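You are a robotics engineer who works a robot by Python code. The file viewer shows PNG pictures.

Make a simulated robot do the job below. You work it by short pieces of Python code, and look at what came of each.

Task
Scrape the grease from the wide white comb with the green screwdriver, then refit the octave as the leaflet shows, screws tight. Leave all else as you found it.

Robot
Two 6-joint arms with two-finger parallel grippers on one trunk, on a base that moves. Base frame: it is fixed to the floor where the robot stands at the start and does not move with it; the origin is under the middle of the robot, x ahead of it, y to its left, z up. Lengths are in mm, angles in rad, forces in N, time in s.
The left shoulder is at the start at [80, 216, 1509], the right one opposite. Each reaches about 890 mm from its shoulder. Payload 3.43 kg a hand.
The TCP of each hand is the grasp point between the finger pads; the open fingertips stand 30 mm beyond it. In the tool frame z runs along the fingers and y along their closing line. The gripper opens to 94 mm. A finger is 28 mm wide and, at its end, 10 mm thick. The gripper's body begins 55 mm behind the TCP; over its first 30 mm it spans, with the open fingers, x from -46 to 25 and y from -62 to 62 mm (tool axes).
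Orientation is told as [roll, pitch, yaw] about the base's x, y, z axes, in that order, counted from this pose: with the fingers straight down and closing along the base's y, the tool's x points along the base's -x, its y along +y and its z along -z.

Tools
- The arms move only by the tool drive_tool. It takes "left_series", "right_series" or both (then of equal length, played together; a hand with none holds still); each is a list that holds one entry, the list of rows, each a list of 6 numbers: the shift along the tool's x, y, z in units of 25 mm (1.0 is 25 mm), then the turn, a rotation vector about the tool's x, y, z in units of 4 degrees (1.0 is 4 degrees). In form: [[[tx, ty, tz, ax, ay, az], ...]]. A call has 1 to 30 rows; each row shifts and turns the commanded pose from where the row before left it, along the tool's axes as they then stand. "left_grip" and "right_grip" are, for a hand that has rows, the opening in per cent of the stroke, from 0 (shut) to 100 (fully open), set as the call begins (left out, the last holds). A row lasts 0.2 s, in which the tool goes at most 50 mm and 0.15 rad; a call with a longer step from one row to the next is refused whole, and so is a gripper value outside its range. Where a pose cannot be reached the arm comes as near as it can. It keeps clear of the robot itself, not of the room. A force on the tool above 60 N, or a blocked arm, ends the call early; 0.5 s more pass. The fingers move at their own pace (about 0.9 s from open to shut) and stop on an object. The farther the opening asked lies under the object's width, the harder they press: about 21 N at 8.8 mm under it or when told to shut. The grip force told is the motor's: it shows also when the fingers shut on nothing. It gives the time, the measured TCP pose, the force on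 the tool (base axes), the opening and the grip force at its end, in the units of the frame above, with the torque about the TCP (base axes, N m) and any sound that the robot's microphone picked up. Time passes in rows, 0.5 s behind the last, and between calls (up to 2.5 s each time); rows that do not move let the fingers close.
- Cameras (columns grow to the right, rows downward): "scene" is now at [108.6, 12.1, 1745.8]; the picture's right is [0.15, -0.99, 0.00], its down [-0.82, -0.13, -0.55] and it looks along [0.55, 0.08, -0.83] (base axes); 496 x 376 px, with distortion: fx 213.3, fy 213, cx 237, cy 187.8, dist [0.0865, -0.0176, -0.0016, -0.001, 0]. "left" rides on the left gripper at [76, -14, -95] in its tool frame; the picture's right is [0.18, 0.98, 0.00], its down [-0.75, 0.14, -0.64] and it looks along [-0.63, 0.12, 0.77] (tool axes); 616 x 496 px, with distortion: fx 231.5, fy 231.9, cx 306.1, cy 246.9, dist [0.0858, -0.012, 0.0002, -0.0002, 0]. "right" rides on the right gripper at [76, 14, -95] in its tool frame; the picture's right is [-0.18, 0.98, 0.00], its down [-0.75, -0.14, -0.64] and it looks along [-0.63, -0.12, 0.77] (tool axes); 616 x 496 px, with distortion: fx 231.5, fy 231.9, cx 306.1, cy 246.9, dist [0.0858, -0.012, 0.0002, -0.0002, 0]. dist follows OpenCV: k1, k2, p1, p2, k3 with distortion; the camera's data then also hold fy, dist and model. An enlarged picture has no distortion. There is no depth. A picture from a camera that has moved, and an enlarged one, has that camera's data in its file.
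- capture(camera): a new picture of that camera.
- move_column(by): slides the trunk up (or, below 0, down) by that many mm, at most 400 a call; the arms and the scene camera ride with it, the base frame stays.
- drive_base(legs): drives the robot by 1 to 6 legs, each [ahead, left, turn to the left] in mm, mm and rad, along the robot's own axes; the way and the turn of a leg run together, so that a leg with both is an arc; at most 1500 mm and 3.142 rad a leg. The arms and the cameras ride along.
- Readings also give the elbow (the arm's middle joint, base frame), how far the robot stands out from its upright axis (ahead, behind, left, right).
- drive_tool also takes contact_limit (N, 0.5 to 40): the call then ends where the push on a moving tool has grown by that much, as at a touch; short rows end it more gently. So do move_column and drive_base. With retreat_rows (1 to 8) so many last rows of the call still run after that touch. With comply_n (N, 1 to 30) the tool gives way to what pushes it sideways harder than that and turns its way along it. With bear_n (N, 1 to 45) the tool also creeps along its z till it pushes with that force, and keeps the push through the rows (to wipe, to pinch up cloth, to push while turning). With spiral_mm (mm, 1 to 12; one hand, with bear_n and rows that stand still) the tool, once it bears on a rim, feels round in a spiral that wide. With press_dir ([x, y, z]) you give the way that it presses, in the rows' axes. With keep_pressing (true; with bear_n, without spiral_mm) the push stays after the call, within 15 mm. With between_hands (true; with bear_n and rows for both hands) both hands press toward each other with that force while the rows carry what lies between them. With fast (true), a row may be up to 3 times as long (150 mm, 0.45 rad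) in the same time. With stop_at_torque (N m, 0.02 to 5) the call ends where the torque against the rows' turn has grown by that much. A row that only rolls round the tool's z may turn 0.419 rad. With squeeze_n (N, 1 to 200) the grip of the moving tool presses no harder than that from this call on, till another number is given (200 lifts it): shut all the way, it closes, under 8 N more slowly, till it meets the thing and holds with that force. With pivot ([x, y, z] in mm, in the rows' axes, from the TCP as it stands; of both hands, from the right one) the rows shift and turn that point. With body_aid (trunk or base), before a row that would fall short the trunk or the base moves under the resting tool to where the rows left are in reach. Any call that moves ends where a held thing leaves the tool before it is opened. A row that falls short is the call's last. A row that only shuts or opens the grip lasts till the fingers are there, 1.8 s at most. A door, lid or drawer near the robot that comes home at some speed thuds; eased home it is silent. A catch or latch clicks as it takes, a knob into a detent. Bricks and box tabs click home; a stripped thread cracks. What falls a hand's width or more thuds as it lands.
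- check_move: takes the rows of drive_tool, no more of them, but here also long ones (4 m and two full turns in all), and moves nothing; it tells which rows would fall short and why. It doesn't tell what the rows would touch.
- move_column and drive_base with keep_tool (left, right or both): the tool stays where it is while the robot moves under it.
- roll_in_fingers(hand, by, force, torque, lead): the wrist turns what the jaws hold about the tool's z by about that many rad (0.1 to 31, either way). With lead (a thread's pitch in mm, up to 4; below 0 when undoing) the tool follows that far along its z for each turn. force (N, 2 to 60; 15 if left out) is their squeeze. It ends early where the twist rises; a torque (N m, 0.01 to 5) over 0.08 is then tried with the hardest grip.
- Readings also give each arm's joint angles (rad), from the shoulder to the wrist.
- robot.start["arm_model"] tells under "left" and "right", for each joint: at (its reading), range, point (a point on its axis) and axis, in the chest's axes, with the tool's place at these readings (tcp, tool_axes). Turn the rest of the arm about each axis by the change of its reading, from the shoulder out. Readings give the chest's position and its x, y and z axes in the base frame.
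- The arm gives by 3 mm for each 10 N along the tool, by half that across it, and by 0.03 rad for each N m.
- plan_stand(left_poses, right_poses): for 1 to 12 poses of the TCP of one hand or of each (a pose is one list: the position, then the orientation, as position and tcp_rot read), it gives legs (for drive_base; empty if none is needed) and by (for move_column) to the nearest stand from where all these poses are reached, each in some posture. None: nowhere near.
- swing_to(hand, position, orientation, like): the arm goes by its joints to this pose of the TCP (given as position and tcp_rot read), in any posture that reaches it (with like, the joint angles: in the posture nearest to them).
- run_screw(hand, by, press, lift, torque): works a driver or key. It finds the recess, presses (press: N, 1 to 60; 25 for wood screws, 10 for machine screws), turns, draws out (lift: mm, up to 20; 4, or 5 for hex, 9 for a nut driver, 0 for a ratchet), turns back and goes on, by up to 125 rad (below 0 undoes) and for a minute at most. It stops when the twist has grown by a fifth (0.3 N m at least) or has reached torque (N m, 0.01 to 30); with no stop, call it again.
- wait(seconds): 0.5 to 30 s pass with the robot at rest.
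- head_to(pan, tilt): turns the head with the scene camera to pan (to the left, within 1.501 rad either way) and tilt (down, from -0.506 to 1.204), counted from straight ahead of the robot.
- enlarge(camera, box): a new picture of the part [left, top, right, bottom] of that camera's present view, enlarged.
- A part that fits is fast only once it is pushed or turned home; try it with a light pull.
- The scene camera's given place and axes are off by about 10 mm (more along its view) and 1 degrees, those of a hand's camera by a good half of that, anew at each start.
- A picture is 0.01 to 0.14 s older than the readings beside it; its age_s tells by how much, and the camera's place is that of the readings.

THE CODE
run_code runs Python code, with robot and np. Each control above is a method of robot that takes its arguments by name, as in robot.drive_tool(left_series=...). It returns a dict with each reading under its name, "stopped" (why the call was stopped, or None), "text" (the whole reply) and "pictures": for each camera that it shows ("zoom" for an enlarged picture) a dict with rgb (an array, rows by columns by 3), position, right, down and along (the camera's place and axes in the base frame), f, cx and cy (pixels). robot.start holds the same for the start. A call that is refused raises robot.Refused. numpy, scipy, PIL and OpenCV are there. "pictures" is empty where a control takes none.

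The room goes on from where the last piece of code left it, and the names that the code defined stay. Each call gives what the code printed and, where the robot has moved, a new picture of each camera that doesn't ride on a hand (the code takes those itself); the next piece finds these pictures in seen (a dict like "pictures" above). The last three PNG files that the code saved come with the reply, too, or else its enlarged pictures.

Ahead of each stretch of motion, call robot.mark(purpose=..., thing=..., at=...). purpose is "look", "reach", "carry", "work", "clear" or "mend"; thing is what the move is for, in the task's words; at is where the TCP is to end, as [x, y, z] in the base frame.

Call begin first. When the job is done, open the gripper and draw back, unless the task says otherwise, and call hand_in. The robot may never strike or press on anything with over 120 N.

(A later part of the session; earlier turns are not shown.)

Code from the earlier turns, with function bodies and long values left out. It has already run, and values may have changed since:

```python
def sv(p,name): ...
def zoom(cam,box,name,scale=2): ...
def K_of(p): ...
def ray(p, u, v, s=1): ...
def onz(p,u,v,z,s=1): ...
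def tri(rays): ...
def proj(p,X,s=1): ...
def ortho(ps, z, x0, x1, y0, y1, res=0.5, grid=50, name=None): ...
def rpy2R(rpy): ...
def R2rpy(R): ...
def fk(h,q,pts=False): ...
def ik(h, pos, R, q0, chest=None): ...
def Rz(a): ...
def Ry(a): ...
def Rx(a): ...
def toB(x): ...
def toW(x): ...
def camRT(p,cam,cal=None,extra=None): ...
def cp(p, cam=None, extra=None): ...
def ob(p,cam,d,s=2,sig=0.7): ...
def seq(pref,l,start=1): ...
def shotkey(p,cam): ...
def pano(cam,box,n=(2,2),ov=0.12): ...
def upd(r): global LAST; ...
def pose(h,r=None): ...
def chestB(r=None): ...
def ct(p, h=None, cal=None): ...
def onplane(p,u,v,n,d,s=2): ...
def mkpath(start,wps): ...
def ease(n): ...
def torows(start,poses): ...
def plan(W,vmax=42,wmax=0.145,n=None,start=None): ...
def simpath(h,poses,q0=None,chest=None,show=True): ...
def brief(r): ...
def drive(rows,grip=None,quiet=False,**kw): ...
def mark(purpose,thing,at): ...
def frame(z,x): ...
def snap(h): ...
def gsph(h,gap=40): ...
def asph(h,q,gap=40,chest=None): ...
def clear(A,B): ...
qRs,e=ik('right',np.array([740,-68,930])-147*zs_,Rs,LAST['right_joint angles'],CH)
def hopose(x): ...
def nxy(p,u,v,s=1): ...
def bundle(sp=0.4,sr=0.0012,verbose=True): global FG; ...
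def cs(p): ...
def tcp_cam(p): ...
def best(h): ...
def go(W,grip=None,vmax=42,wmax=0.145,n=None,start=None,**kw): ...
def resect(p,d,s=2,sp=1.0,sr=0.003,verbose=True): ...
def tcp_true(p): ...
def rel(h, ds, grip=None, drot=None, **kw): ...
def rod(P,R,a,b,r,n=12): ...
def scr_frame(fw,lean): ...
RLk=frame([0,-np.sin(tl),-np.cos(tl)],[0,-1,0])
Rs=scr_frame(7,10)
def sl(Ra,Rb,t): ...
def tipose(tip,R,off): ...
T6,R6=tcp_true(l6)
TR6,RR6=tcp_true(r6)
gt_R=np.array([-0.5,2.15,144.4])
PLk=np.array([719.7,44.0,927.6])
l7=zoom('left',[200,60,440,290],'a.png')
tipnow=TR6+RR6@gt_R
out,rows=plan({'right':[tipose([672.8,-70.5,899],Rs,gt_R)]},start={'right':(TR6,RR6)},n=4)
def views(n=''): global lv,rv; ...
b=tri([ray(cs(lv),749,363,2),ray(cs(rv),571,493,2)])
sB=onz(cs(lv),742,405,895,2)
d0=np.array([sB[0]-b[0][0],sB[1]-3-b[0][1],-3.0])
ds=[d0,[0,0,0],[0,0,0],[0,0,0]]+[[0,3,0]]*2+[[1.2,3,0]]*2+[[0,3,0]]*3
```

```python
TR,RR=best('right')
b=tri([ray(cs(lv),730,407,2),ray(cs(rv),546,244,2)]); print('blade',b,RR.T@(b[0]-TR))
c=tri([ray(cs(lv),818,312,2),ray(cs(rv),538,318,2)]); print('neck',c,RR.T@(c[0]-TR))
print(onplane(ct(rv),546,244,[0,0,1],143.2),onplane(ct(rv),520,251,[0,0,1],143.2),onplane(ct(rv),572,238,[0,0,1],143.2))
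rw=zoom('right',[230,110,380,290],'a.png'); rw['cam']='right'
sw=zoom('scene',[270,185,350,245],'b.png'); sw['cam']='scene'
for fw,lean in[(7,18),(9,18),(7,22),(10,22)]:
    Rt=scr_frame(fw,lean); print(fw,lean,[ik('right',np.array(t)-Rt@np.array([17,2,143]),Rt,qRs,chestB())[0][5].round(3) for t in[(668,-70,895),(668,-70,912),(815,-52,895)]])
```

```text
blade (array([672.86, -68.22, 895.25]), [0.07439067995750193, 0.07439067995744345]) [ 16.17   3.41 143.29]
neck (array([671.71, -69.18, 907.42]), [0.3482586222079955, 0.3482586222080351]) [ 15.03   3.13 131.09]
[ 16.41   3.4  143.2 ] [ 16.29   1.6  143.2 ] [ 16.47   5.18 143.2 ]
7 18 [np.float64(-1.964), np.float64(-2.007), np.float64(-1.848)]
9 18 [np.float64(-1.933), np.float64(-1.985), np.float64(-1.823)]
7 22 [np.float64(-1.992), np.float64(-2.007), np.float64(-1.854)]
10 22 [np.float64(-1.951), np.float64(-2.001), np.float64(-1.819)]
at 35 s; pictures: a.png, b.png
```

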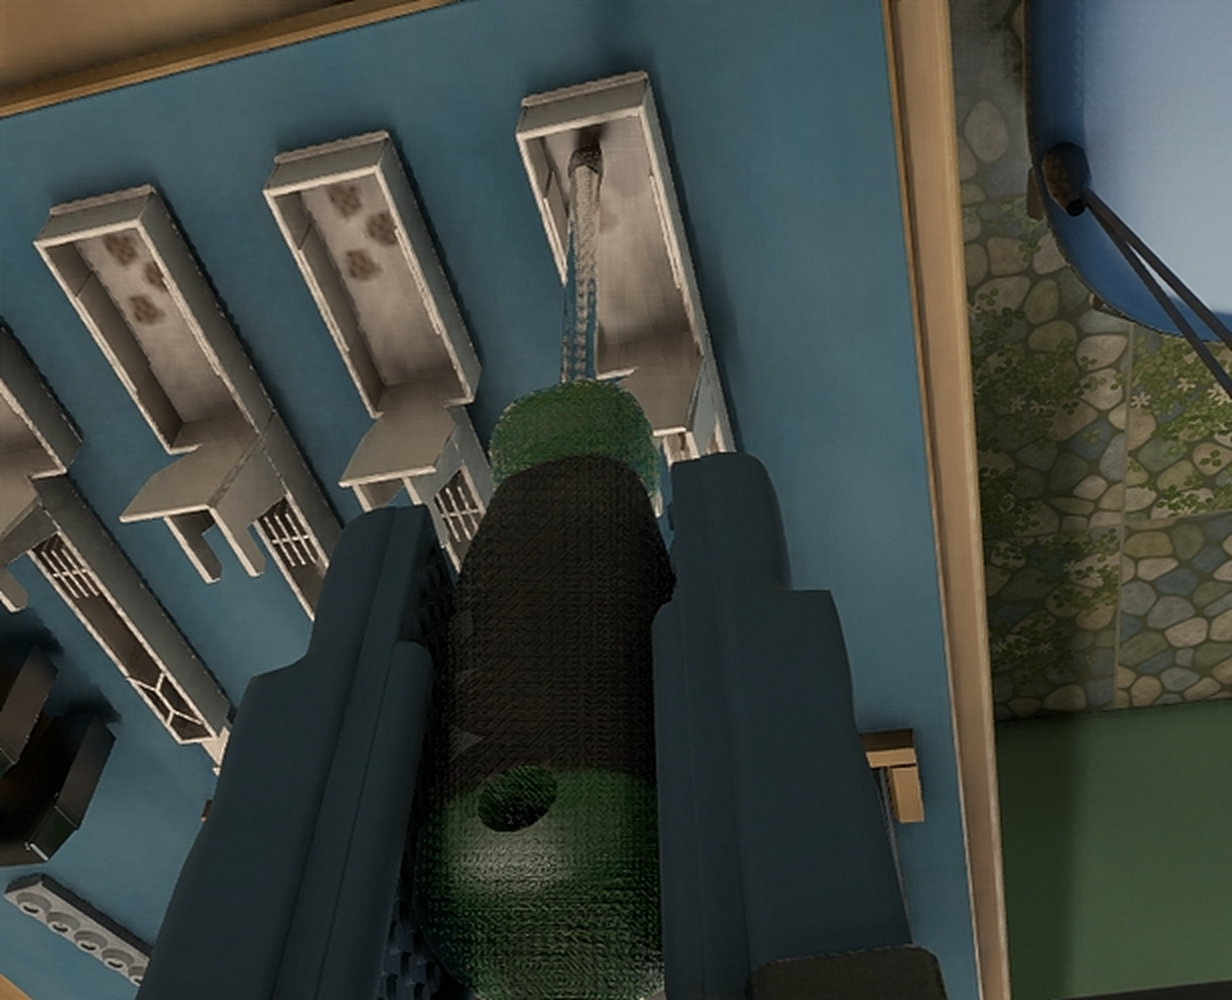

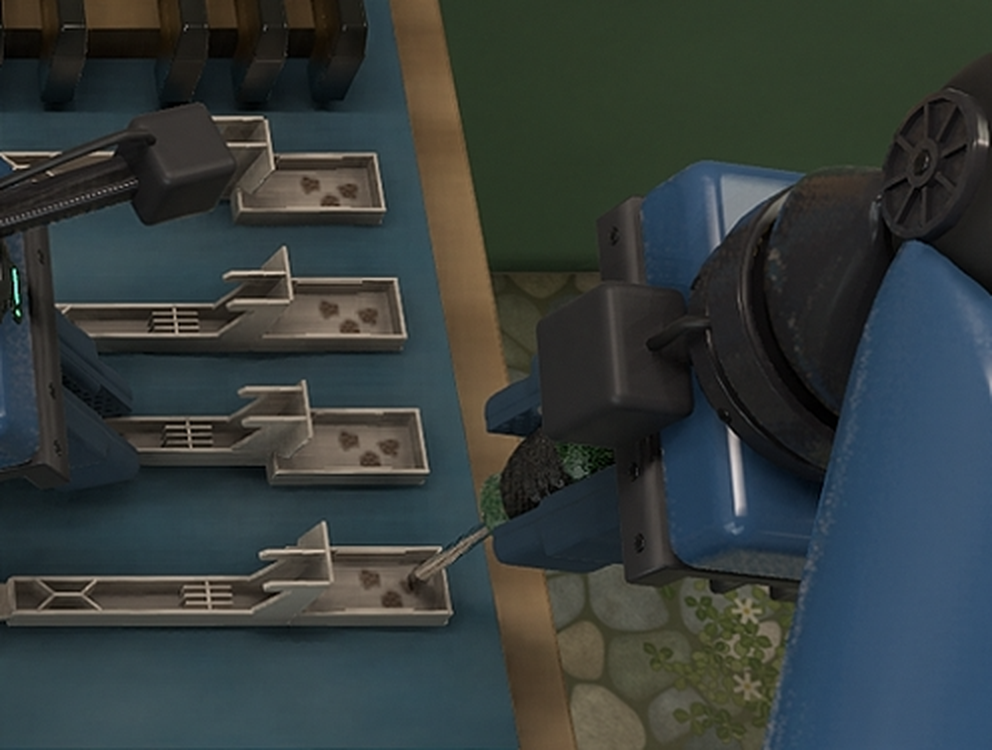

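```python
def lean_frame(lam,psi):
    lam,psi=np.radians([lam,psi]); d=np.array([np.sin(psi),np.cos(psi),0])
    return frame(d*np.sin(lam)+np.array([0,0,-np.cos(lam)]),-d)
for lam in(22,28,34):
  for psi in(0,12,20,30):
    Rt=lean_frame(lam,psi); o=[ik('right',np.array(t)-Rt@np.array([0,3,144]),Rt,qRs,chestB()) for t in[(668,-70,895),(668,-62,909),(720,-62,909),(815,-52,895)]]
    print(lam,psi,np.array([a[0][5] for a in o]),np.array([a[1] for a in o]),o[0][0])
```

```text
22 0 [-2.01 -2.01 -2.01 -1.91] [13.12 19.41 11.83  0.  ] [ 0.51 -0.03  0.    1.93  0.38 -2.01 -1.93]
22 12 [-2.01 -2.01 -2.01 -1.87] [2.   7.98 1.06 0.  ] [ 0.54 -0.07  0.    1.99  0.4  -2.01 -1.75]
22 20 [-1.97 -2.01 -1.97 -1.84] [0. 0. 0. 0.] [ 0.56 -0.12  0.    2.04  0.41 -1.97 -1.63]
22 30 [-1.91 -1.94 -1.91 -1.79] [0. 0. 0. 0.] [ 0.57 -0.18  0.    2.1   0.41 -1.91 -1.48]
28 0 [-2.01 -2.01 -2.01 -1.9 ] [17.76 23.83 13.81  0.  ] [ 0.59 -0.    0.    1.84  0.47 -2.01 -1.98]
28 12 [-2.01 -2.01 -2.01 -1.86] [ 4.9  10.52  1.11  0.  ] [ 0.64 -0.06  0.    1.92  0.5  -2.01 -1.82]
28 20 [-1.98 -2.01 -1.96 -1.82] [0.   0.91 0.   0.  ] [ 0.67 -0.1   0.    1.97  0.51 -1.98 -1.71]
28 30 [-1.91 -1.94 -1.89 -1.76] [0. 0. 0. 0.] [ 0.69 -0.18  0.    2.04  0.51 -1.91 -1.58]
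34 0 [-2.01 -2.01 -2.01 -1.89] [22.1  28.07 15.46  0.  ] [ 0.65  0.04  0.    1.74  0.54 -2.01 -2.03]
34 12 [-2.01 -2.01 -2.01 -1.84] [ 8.17 13.54  1.46  0.  ] [ 0.72 -0.03  0.    1.83  0.58 -2.01 -1.88]
34 20 [-2.   -2.01 -1.96 -1.8 ] [0.   2.93 0.   0.  ] [ 0.76 -0.08  0.    1.89  0.6  -2.   -1.78]
34 30 [-1.92 -1.94 -1.88 -1.73] [0. 0. 0. 0.] [ 0.8  -0.17  0.    1.97  0.61 -1.92 -1.66]
at 35 s; pictures: none, as the robot has not moved
```

```python
Rc=lean_frame(30,23)
tip0=TR+RR@np.array([16.2,3.4,143.3]); print(tip0)
poses=[]
for t in ease(10):
    k=min(1,t*1.6); R=sl(RR,Rc,t); poses.append(tipose(tip0,R,np.array([16.2-17.0*k,3.4,143.3+0.9*k])))
simpath('right',poses)
r=drive({'right':torows((TR,RR),poses)},bear_n=3.5)
views()
sw=zoom('scene',[290,205,340,243],'c.png'); sw['cam']='scene'
```

```text
[672.86 -68.25 895.24]
right rows 10 worst 0.0 max dq 0.07 end [ 0.69 -0.11  0.    1.96  0.54 -1.96 -1.68] | min [ 0.31 -0.17  0.    1.96  0.22 -1.96 -1.73] max [ 0.69 -0.11  0.    2.15  0.54 -1.91 -1.68]
t=37.6 stopped=None
 L P=[719.9  43.8 926.1] z=[0.004, -0.526, -0.85] x=[-0.004, -0.85, 0.526] gap=11.2 gf=21.6 F=[-0.   0.7  0.6] M=[0.02 0.04 0.06]
 R P=[ 646.1 -136.3 1019.2] z=[0.193, 0.472, -0.86] x=[-0.339, -0.791, -0.51] gap=25.6 gf=20.2 F=[-1.7 -0.6  4.3] M=[0.2  0.04 0.1 ]
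 right joints allow a turn about the tool's z of: [4.538, -1.222]
at 38 s; pictures: scene, a.png, b.png, c.png
```

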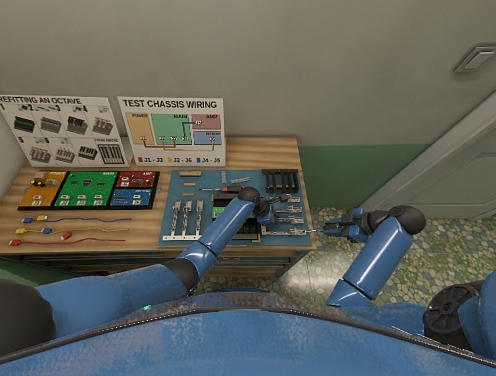

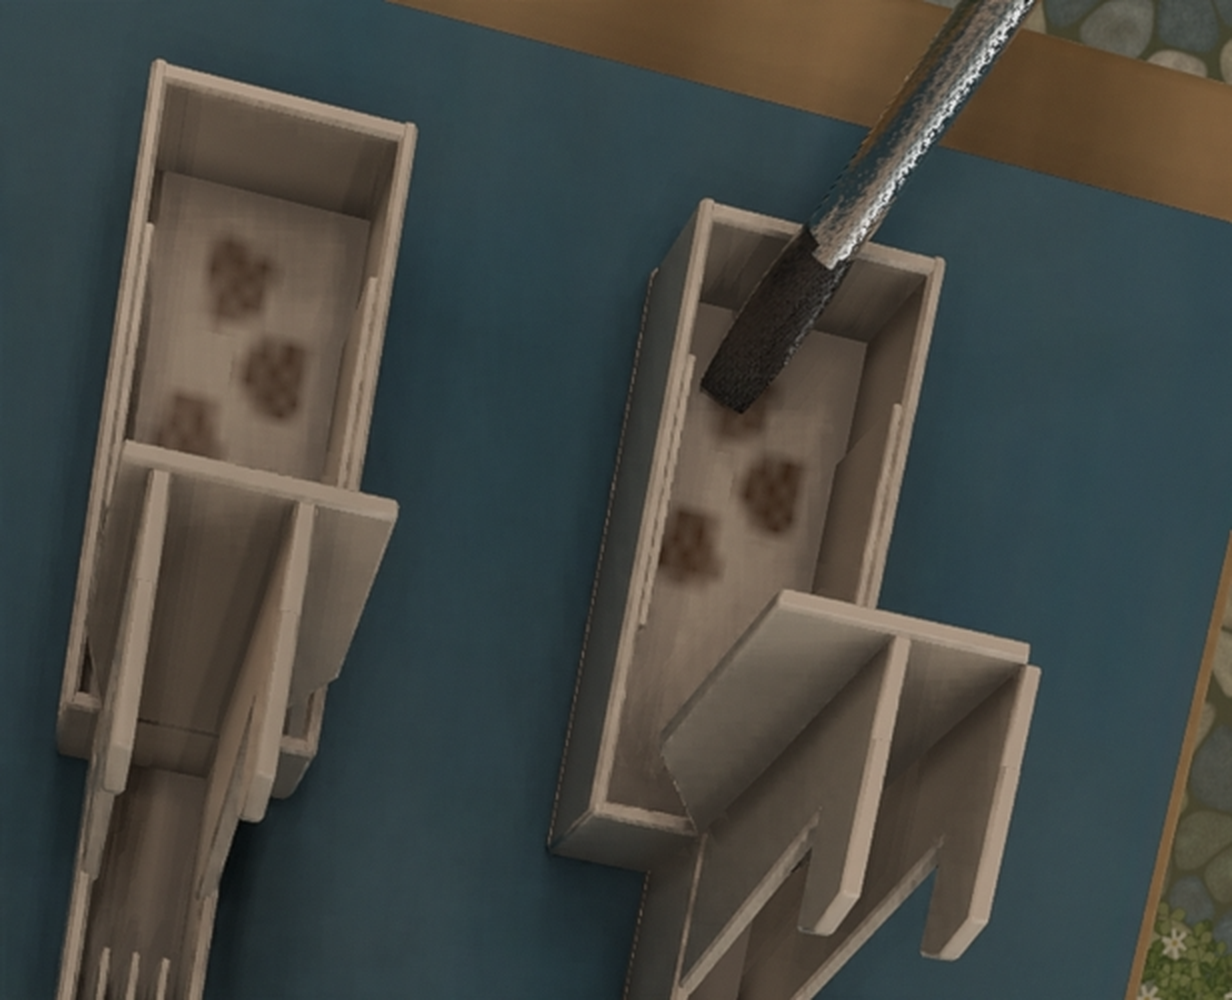

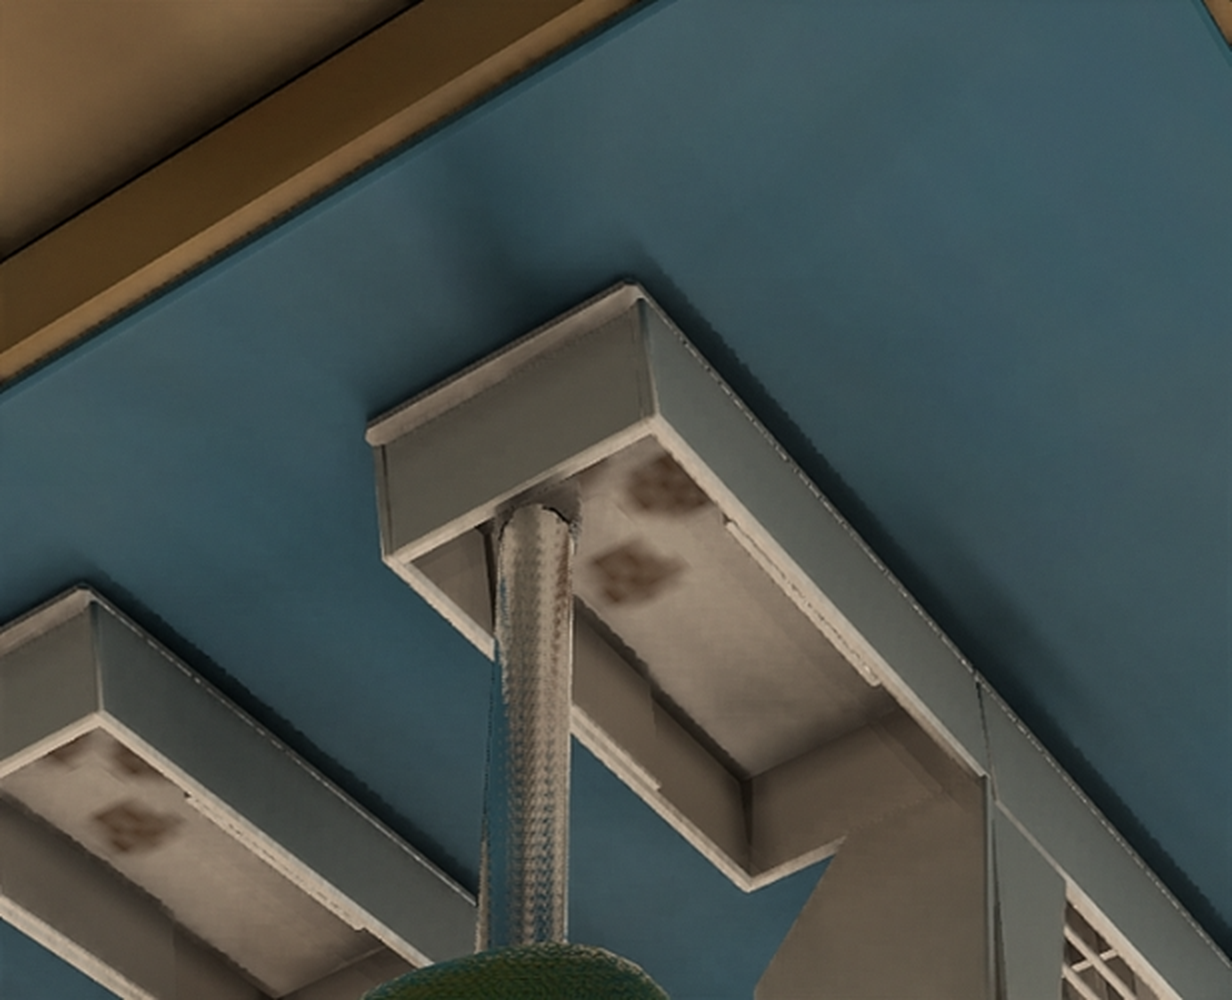

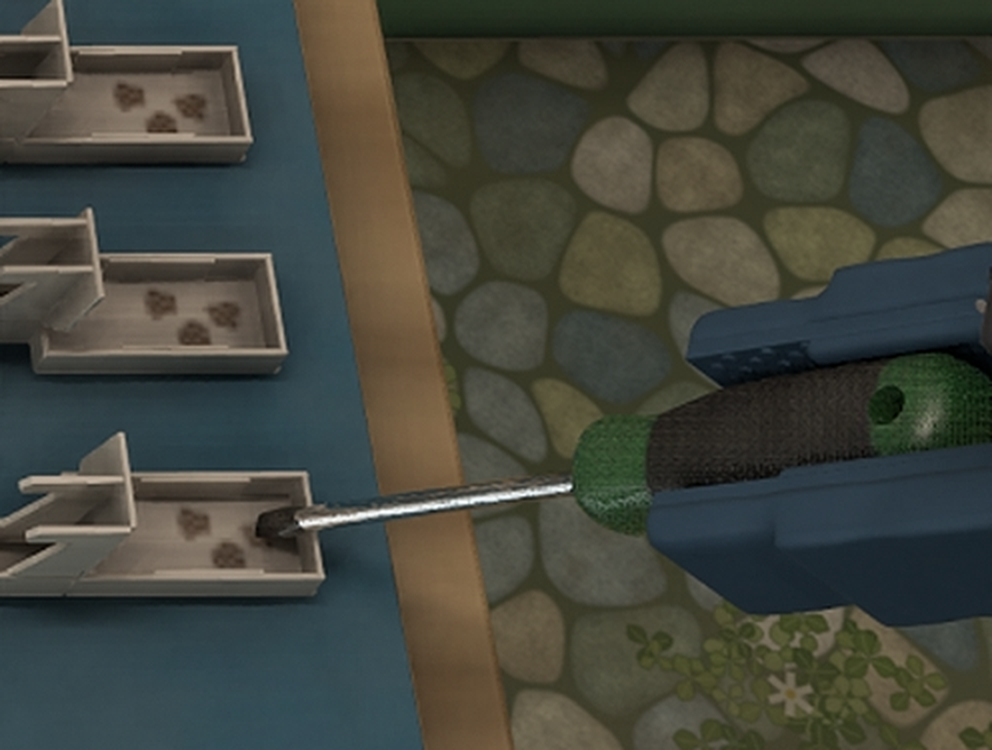

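```python
r=rel('right',[[0,2,0],[0.3,3,0],[0.5,3,0],[0.5,3,0],[0,3,0],[0,3,0]],bear_n=3.5)
views()
sw=zoom('scene',[290,205,340,243],'c.png'); sw['cam']='scene'
```

```text
t=39.2 stopped=None
 L P=[720.   43.6 926.1] z=[0.002, -0.526, -0.85] x=[-0.004, -0.85, 0.526] gap=11.2 gf=20.7 F=[0.7 1.  0.4] M=[-0.02  0.02  0.01]
 R P=[ 647.1 -121.4 1020.8] z=[0.197, 0.465, -0.863] x=[-0.34, -0.794, -0.505] gap=25.6 gf=20.7 F=[ 1.  -1.   0.8] M=[-0.06 -0.03  0.  ]
 right joints allow a turn about the tool's z of: [4.538, -1.222]
  at [ 647.77 -120.43 1020.69]
at 39 s; pictures: scene, a.png, b.png, c.png
```

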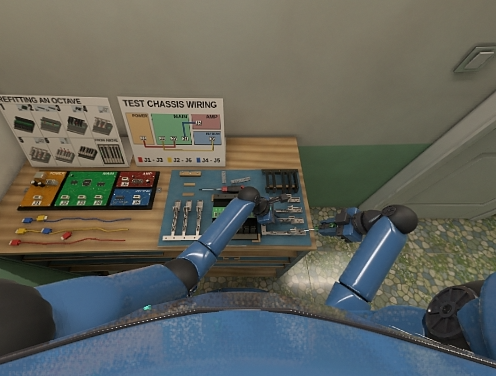

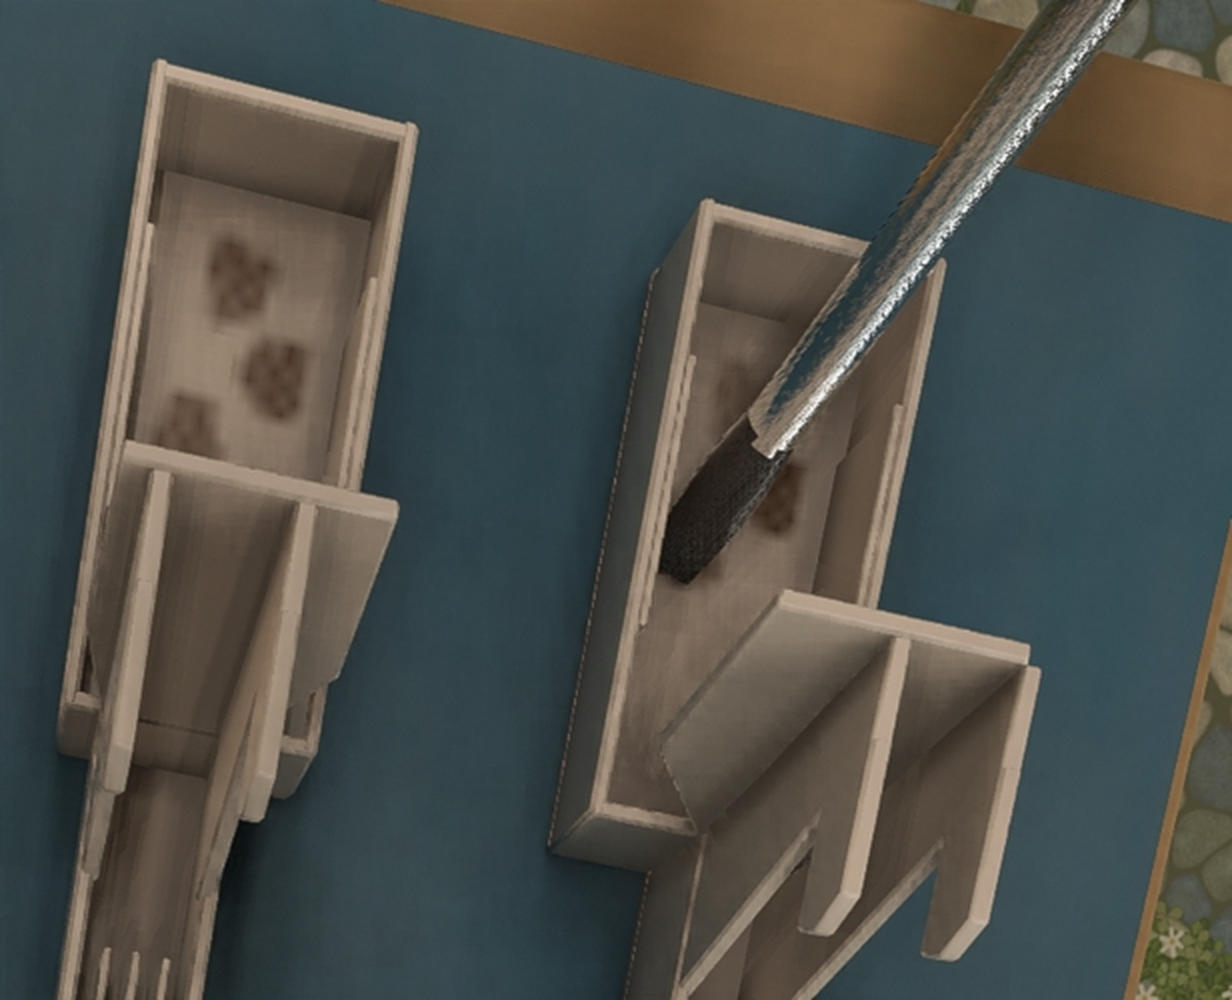

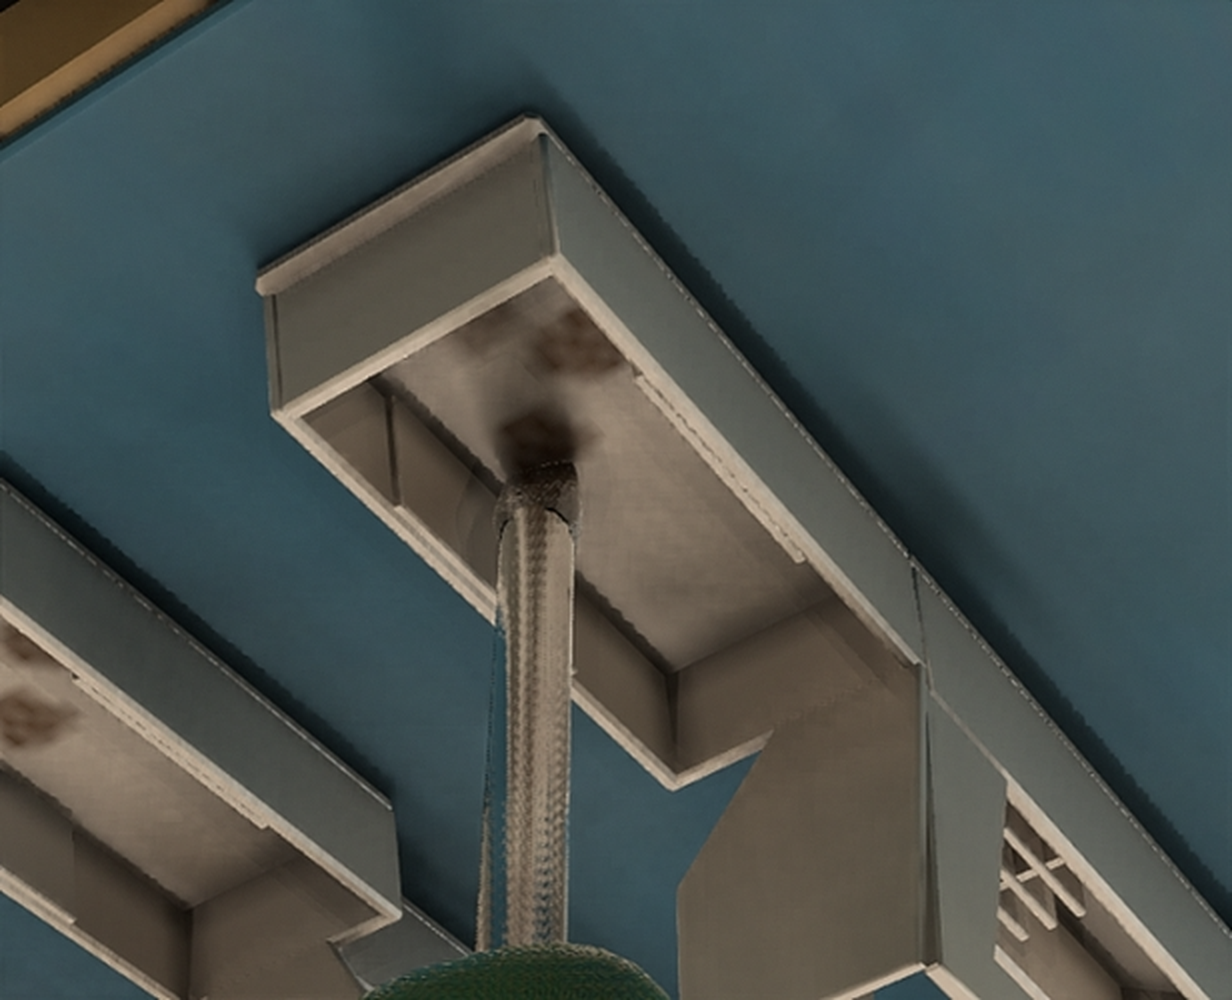

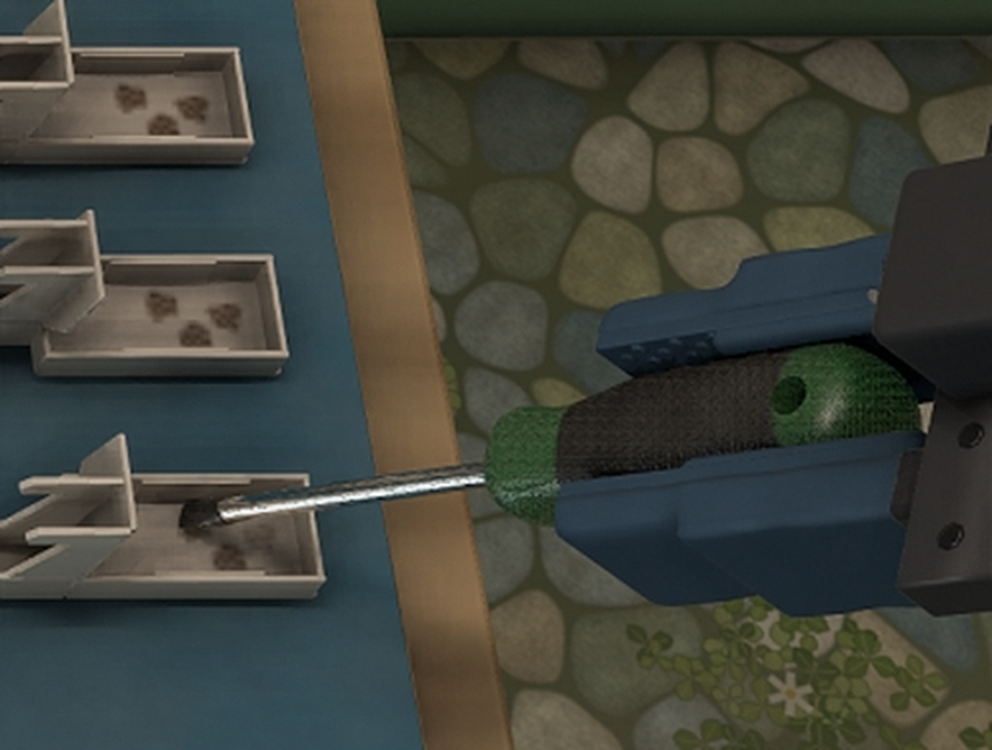

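```python
TR,RR=best('right')
b=tri([ray(cs(lv),670,573,2),ray(cs(rv),541,466,2)]); print('blade',b,RR.T@(b[0]-TR))
def tiprows(pts,cur):
    ds=[];c=np.array(cur,float)
    for p in pts: p=np.array(p,float); ds.append(p-c); c=p
    return ds
def stroke(a,b,n,dep,up=3.0):
    a=np.array(a,float);b=np.array(b,float)
    return [np.r_[a,up],np.r_[a+[0,0.3],-dep]]+[np.r_[a+(b-a)*(i+1)/n,-dep] for i in range(n)]
cur=np.r_[b[0][:2],0.0]
pts=[np.r_[cur[:2]+[0,-2],3.0]]+stroke([671.6,-69.5],[674.6,-52],5,1.6)+[[673,-55,3]]+stroke([667.8,-67.5],[668.4,-57],3,1.6)
r=rel('right',tiprows(pts,cur))
cur=np.array(pts[-1])
views()
sw=zoom('scene',[290,205,340,243],'c.png'); sw['cam']='scene'
```

```text
blade (array([675.46, -53.8 , 894.95]), [0.3134253099857187, 0.3134253099857285]) [  1.25   0.38 144.96]
t=42.3 stopped=None
 L P=[719.8  43.7 926.1] z=[0.004, -0.526, -0.85] x=[-0.004, -0.85, 0.526] gap=11.2 gf=21.2 F=[0.5 1.1 0.4] M=[0.03 0.   0.03]
 R P=[ 639.9 -127.4 1020.6] z=[0.202, 0.461, -0.864] x=[-0.34, -0.794, -0.503] gap=25.6 gf=21.1 F=[ 0.3 -4.4  5.7] M=[-0.14 -0.03 -0.06]
 right joints allow a turn about the tool's z of: [4.538, -1.222]
  at [ 640.21 -128.04 1020.64]
at 42 s; pictures: scene, a.png, b.png, c.png
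```

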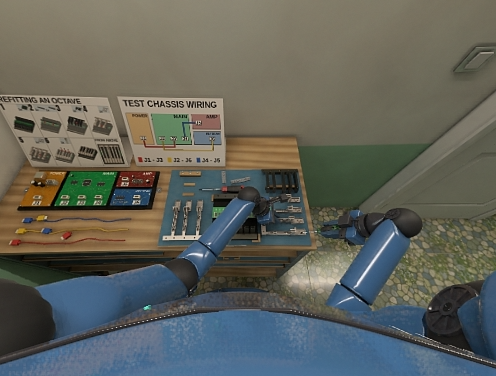

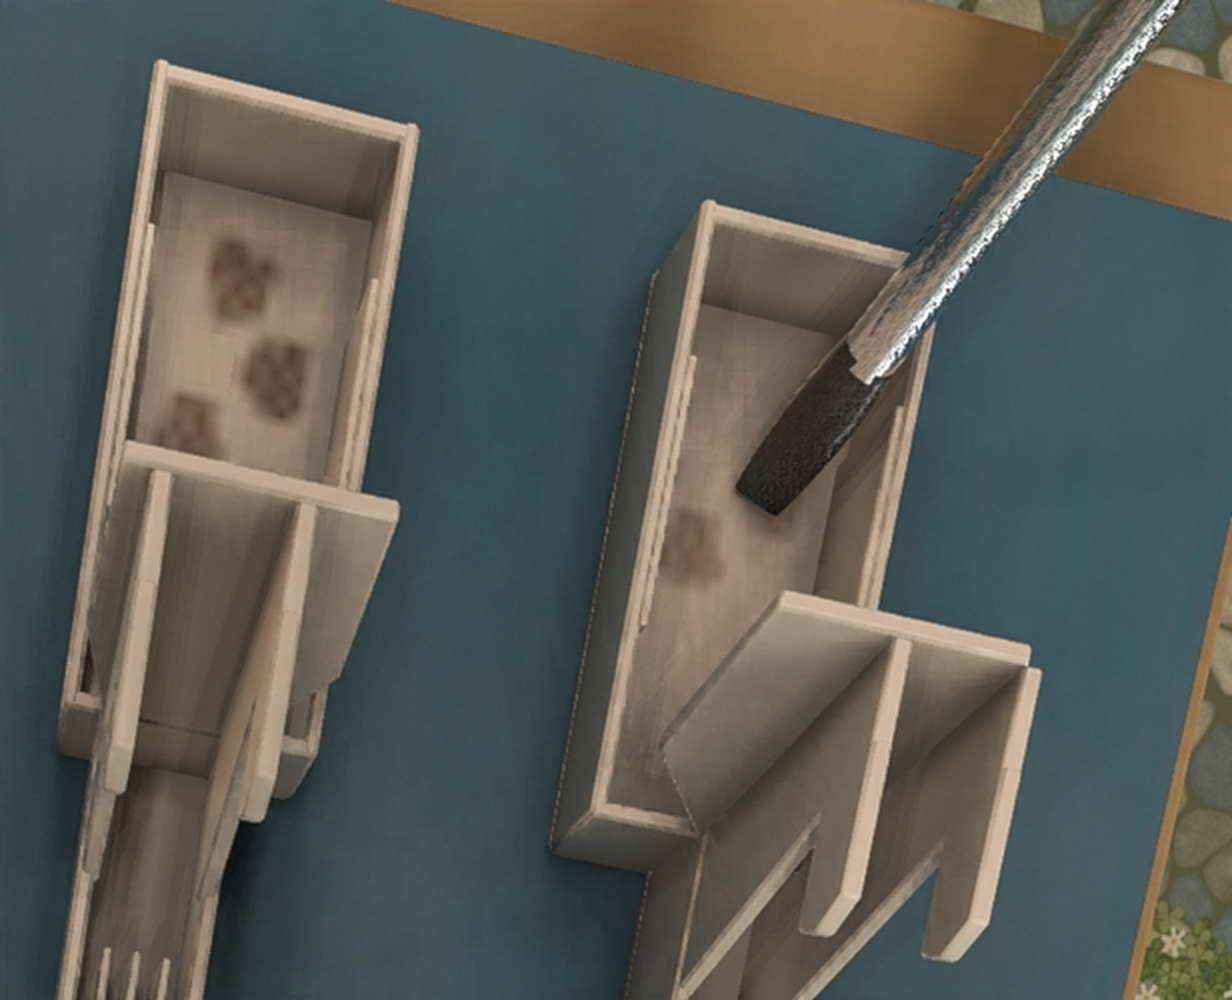

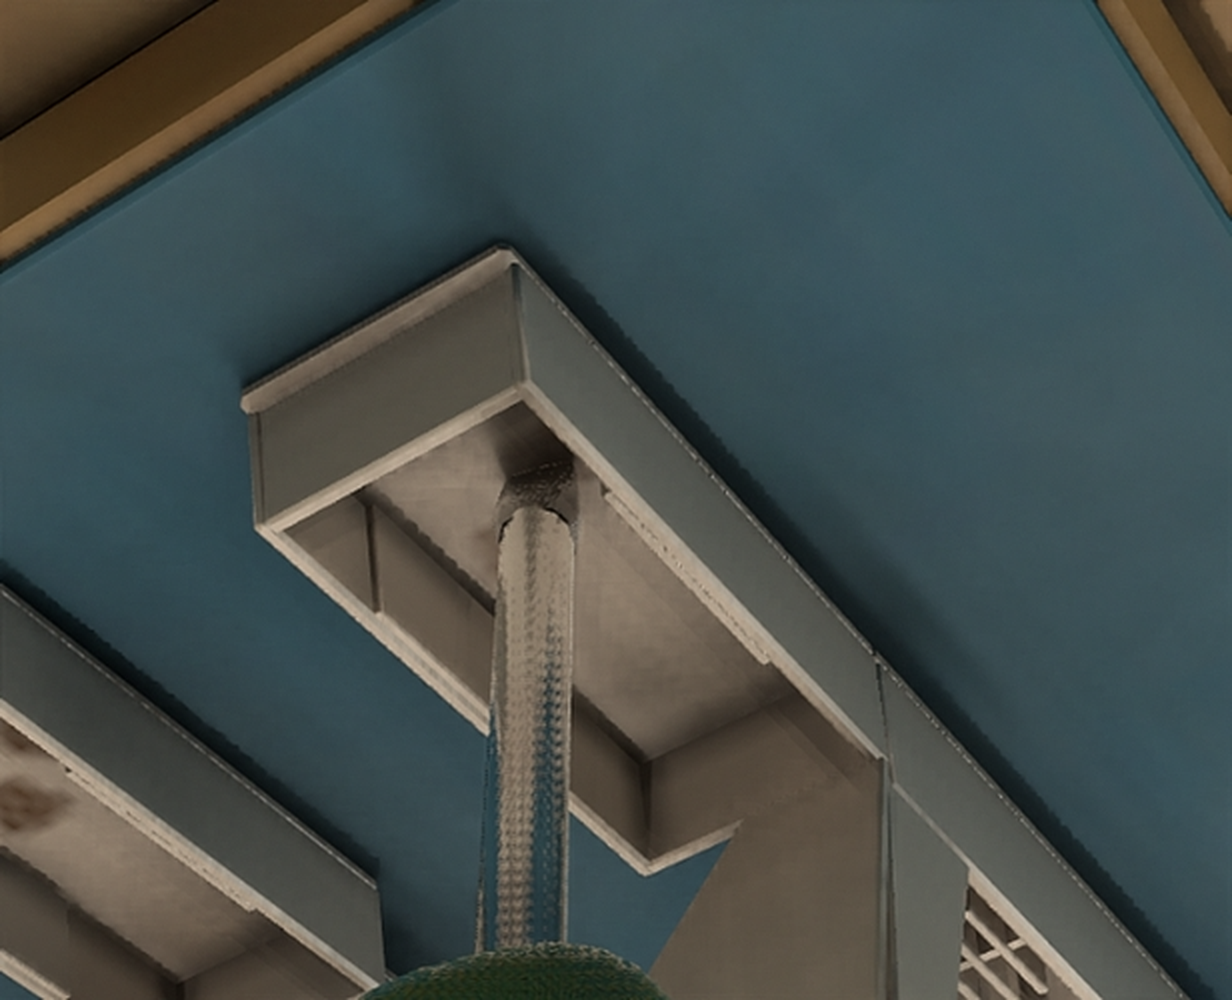

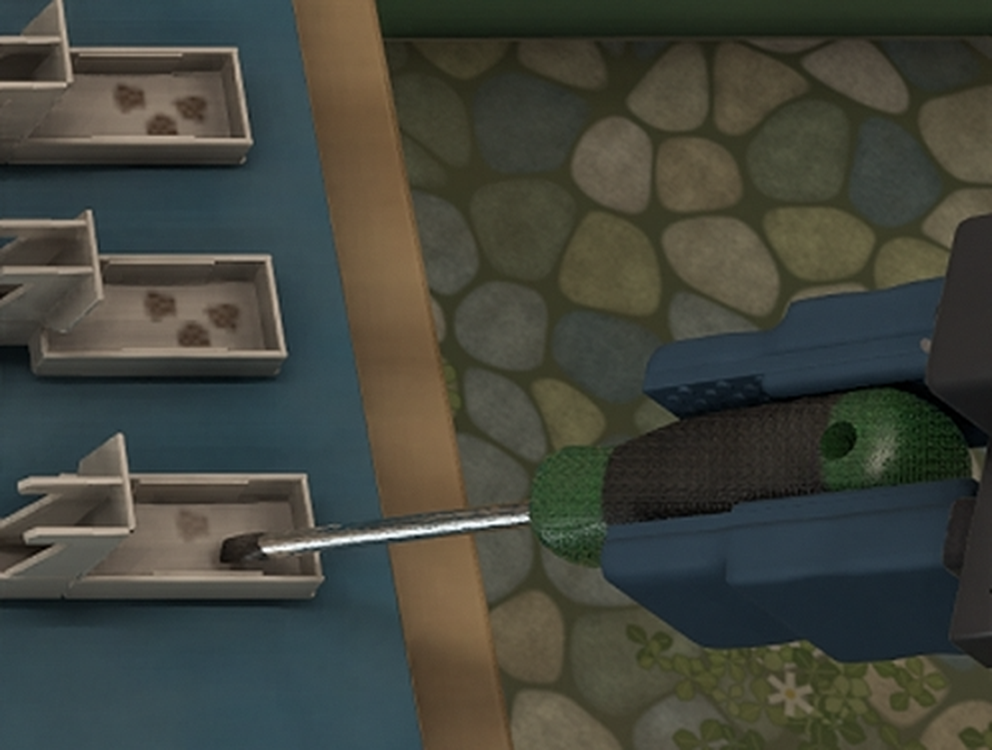

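```python
pts=[[668.6,-52.5,-1.6],[670,-54,3]]+stroke([674.0,-61],[675,-47],3,1.6)+[[672,-54,3]]+stroke([667.8,-67],[668.4,-53],3,1.6)+[[671,-56,4.5]]
r=rel('right',tiprows(pts,cur))
cur=np.array(pts[-1])
views()
sw=zoom('scene',[290,205,340,243],'c.png'); sw['cam']='scene'
```

```text
t=45.6 stopped=None
 L P=[720.2  43.6 926.1] z=[0.001, -0.526, -0.85] x=[-0.006, -0.85, 0.526] gap=11.2 gf=20.7 F=[ 0.3 -0.1  0.6] M=[ 0.04  0.02 -0.01]
 R P=[ 643.9 -123.9 1024.2] z=[0.195, 0.465, -0.863] x=[-0.34, -0.794, -0.505] gap=25.6 gf=21.0 F=[0.3 0.  0.7] M=[0.03 0.02 0.01]
 right joints allow a turn about the tool's z of: [4.538, -1.222]
  at [ 643.8  -123.75 1023.91]
at 46 s; pictures: scene, a.png, b.png, c.png
```

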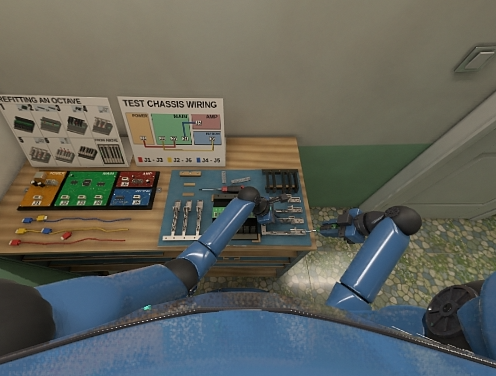

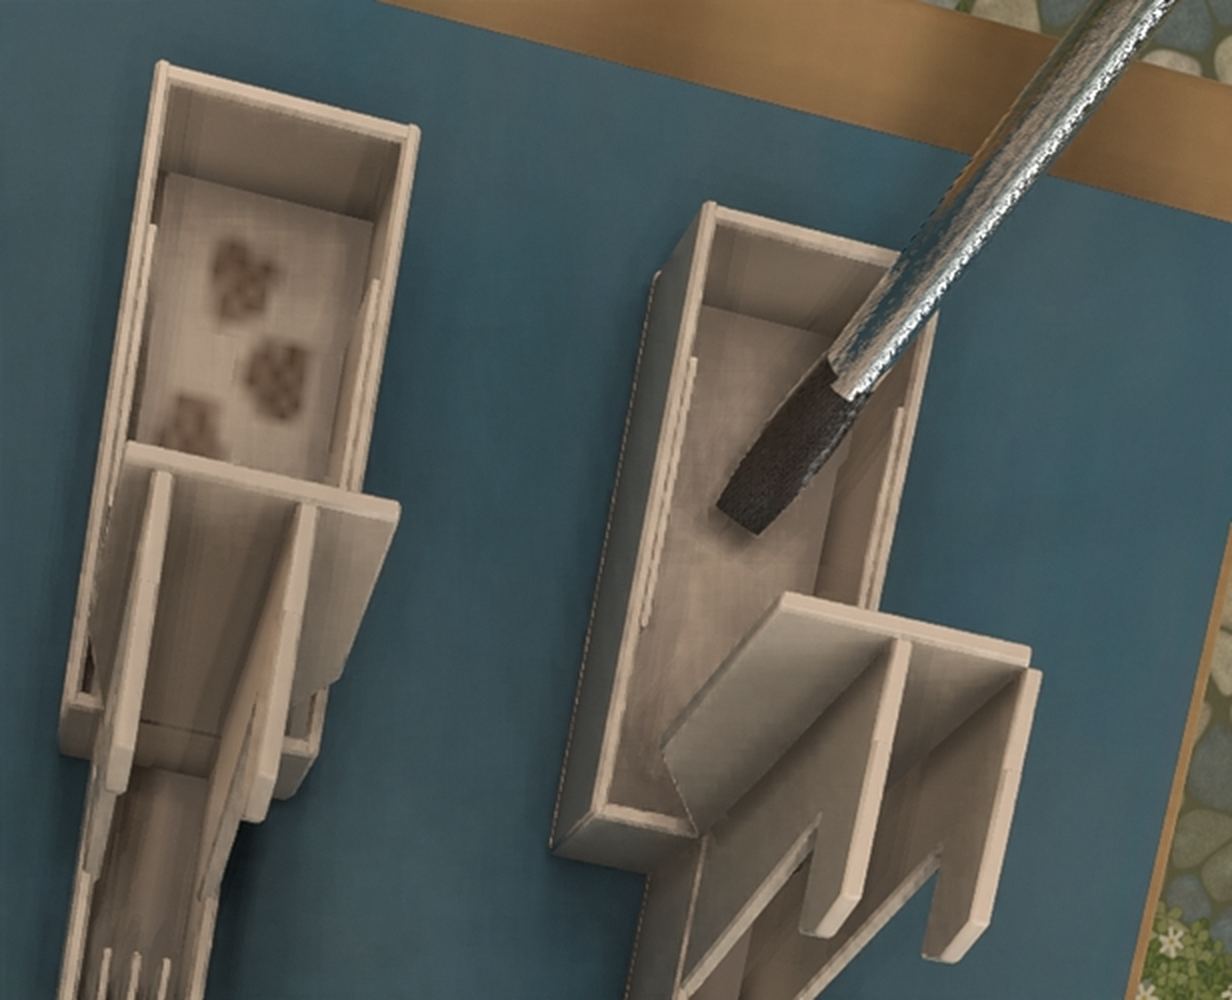

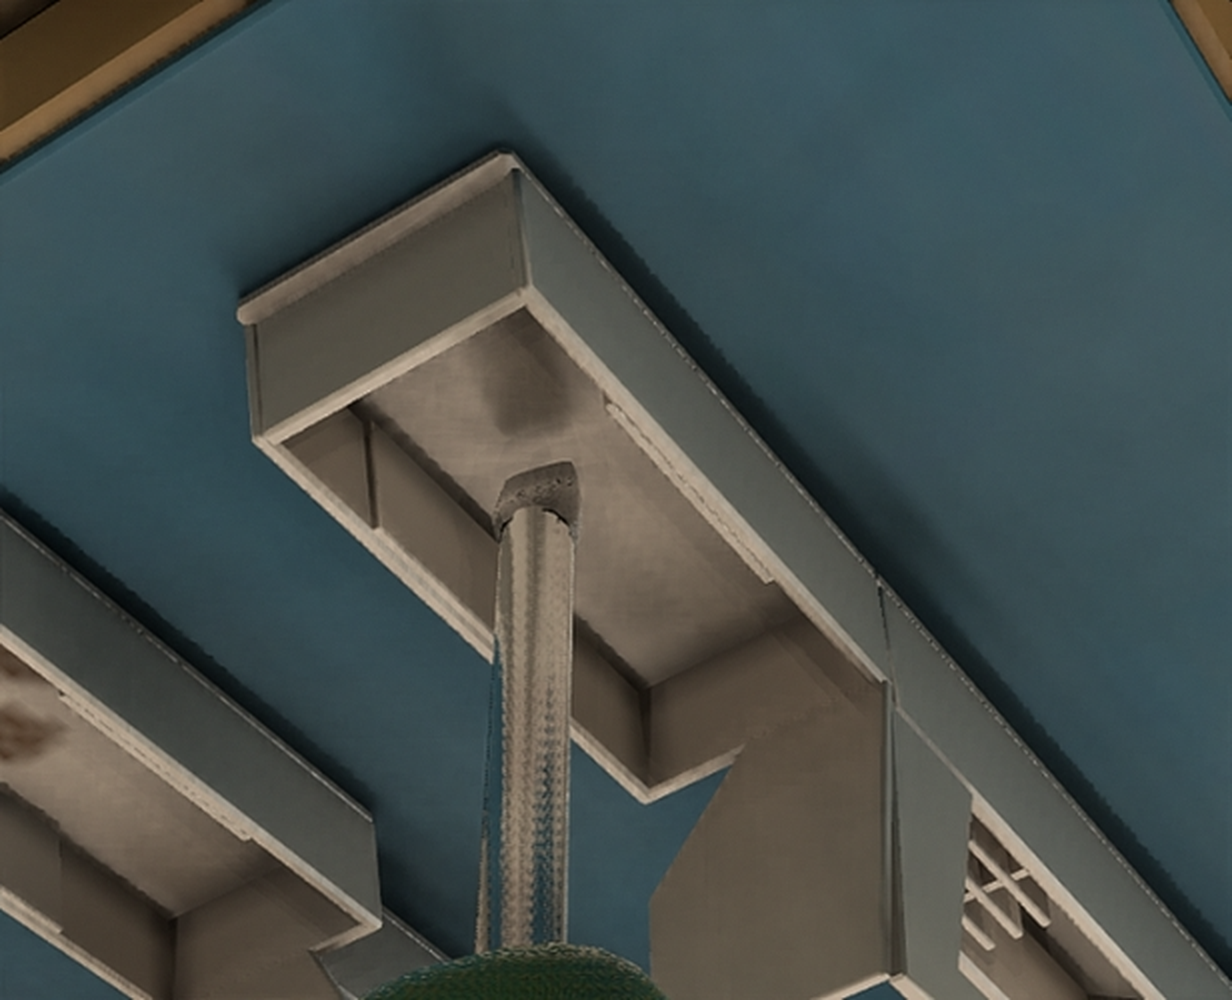

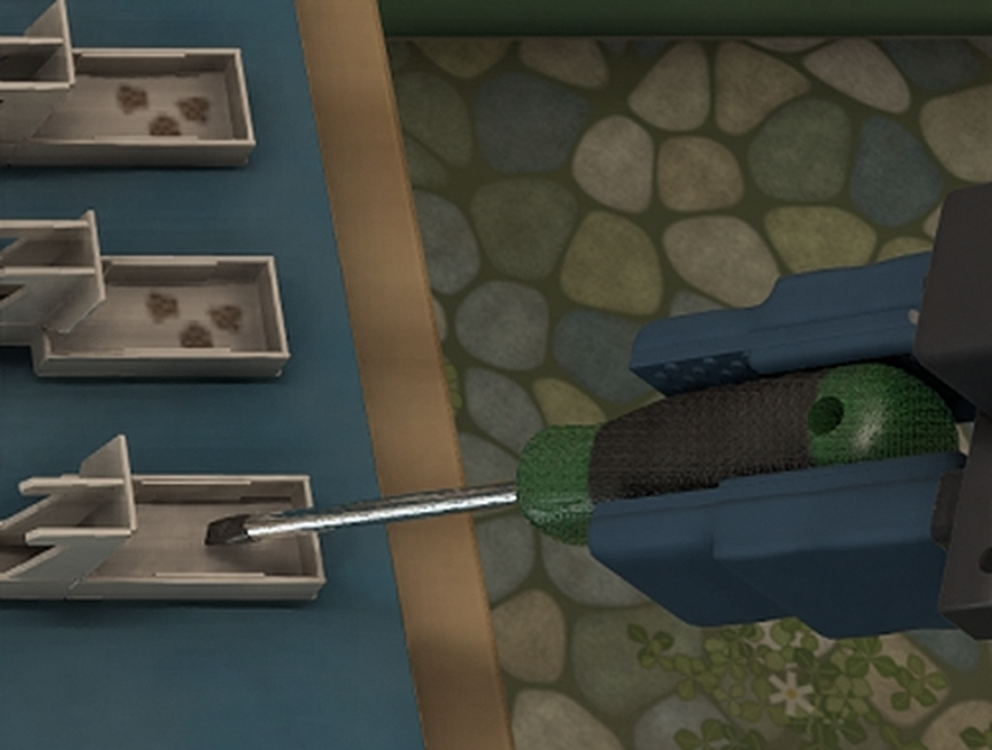

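```python
b=tri([ray(cs(lv),736,521,2),ray(cs(rv),542,467,2)]); print('blade',b[0],'cmd',cur)
print([onz(cs(lv),*c,895,2) for c in[(243,281),(277,378)]])
def tub(off,dep=1.6):
    o=np.array(off)
    return stroke(o+[671.6,-69.5],o+[674.9,-47],5,dep)+[np.r_[o+[672,-54],3]]+stroke(o+[667.8,-67],o+[668.4,-53],3,dep)
def hop(cur,off):
    o=np.array(off); return [np.r_[cur[:2]+[1,-3],14],np.r_[(cur[:2]+o+[671.6,-68])/2,16],np.r_[o+[671.6,-68.5],14]]
off=[47.1,0.2]
pts=hop(cur,off)+tub(off)
mark('work','grease on the wide white comb',pose('right')[0]+[47,0,-4])
r=rel('right',tiprows(pts,cur))
cur=np.array(pts[-1])
def views(bl=[290,0,480,130],bs=[290,190,345,240]):
    global lv,rv,sw
    lv=zoom('left',bl,'a.png'); lv['cam']='left'
    rv=zoom('right',[270,120,340,190],'b.png'); rv['cam']='right'
    sw=zoom('scene',bs,'c.png'); sw['cam']='scene'
views()
```

```text
blade [671.35 -57.37 898.07] cmd [671.  -56.    4.5]
[array([718.42, -68.97, 895.  ]), array([714.12, -61.96, 895.  ])]
t=49.0 stopped=None
 L P=[719.8  43.6 926.1] z=[0.002, -0.528, -0.849] x=[-0.003, -0.849, 0.528] gap=11.2 gf=21.4 F=[-0.2 -0.7 -0.3] M=[0.03 0.07 0.03]
 R P=[ 689.3 -121.6 1020.4] z=[0.206, 0.461, -0.863] x=[-0.339, -0.794, -0.505] gap=25.6 gf=20.6 F=[ 0.  -2.7  4.2] M=[-0.   -0.19 -0.08]
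 right joints allow a turn about the tool's z of: [4.538, -1.396]
  at [ 688.89 -121.41 1019.96]
at 49 s; pictures: scene, a.png, b.png, c.png
```

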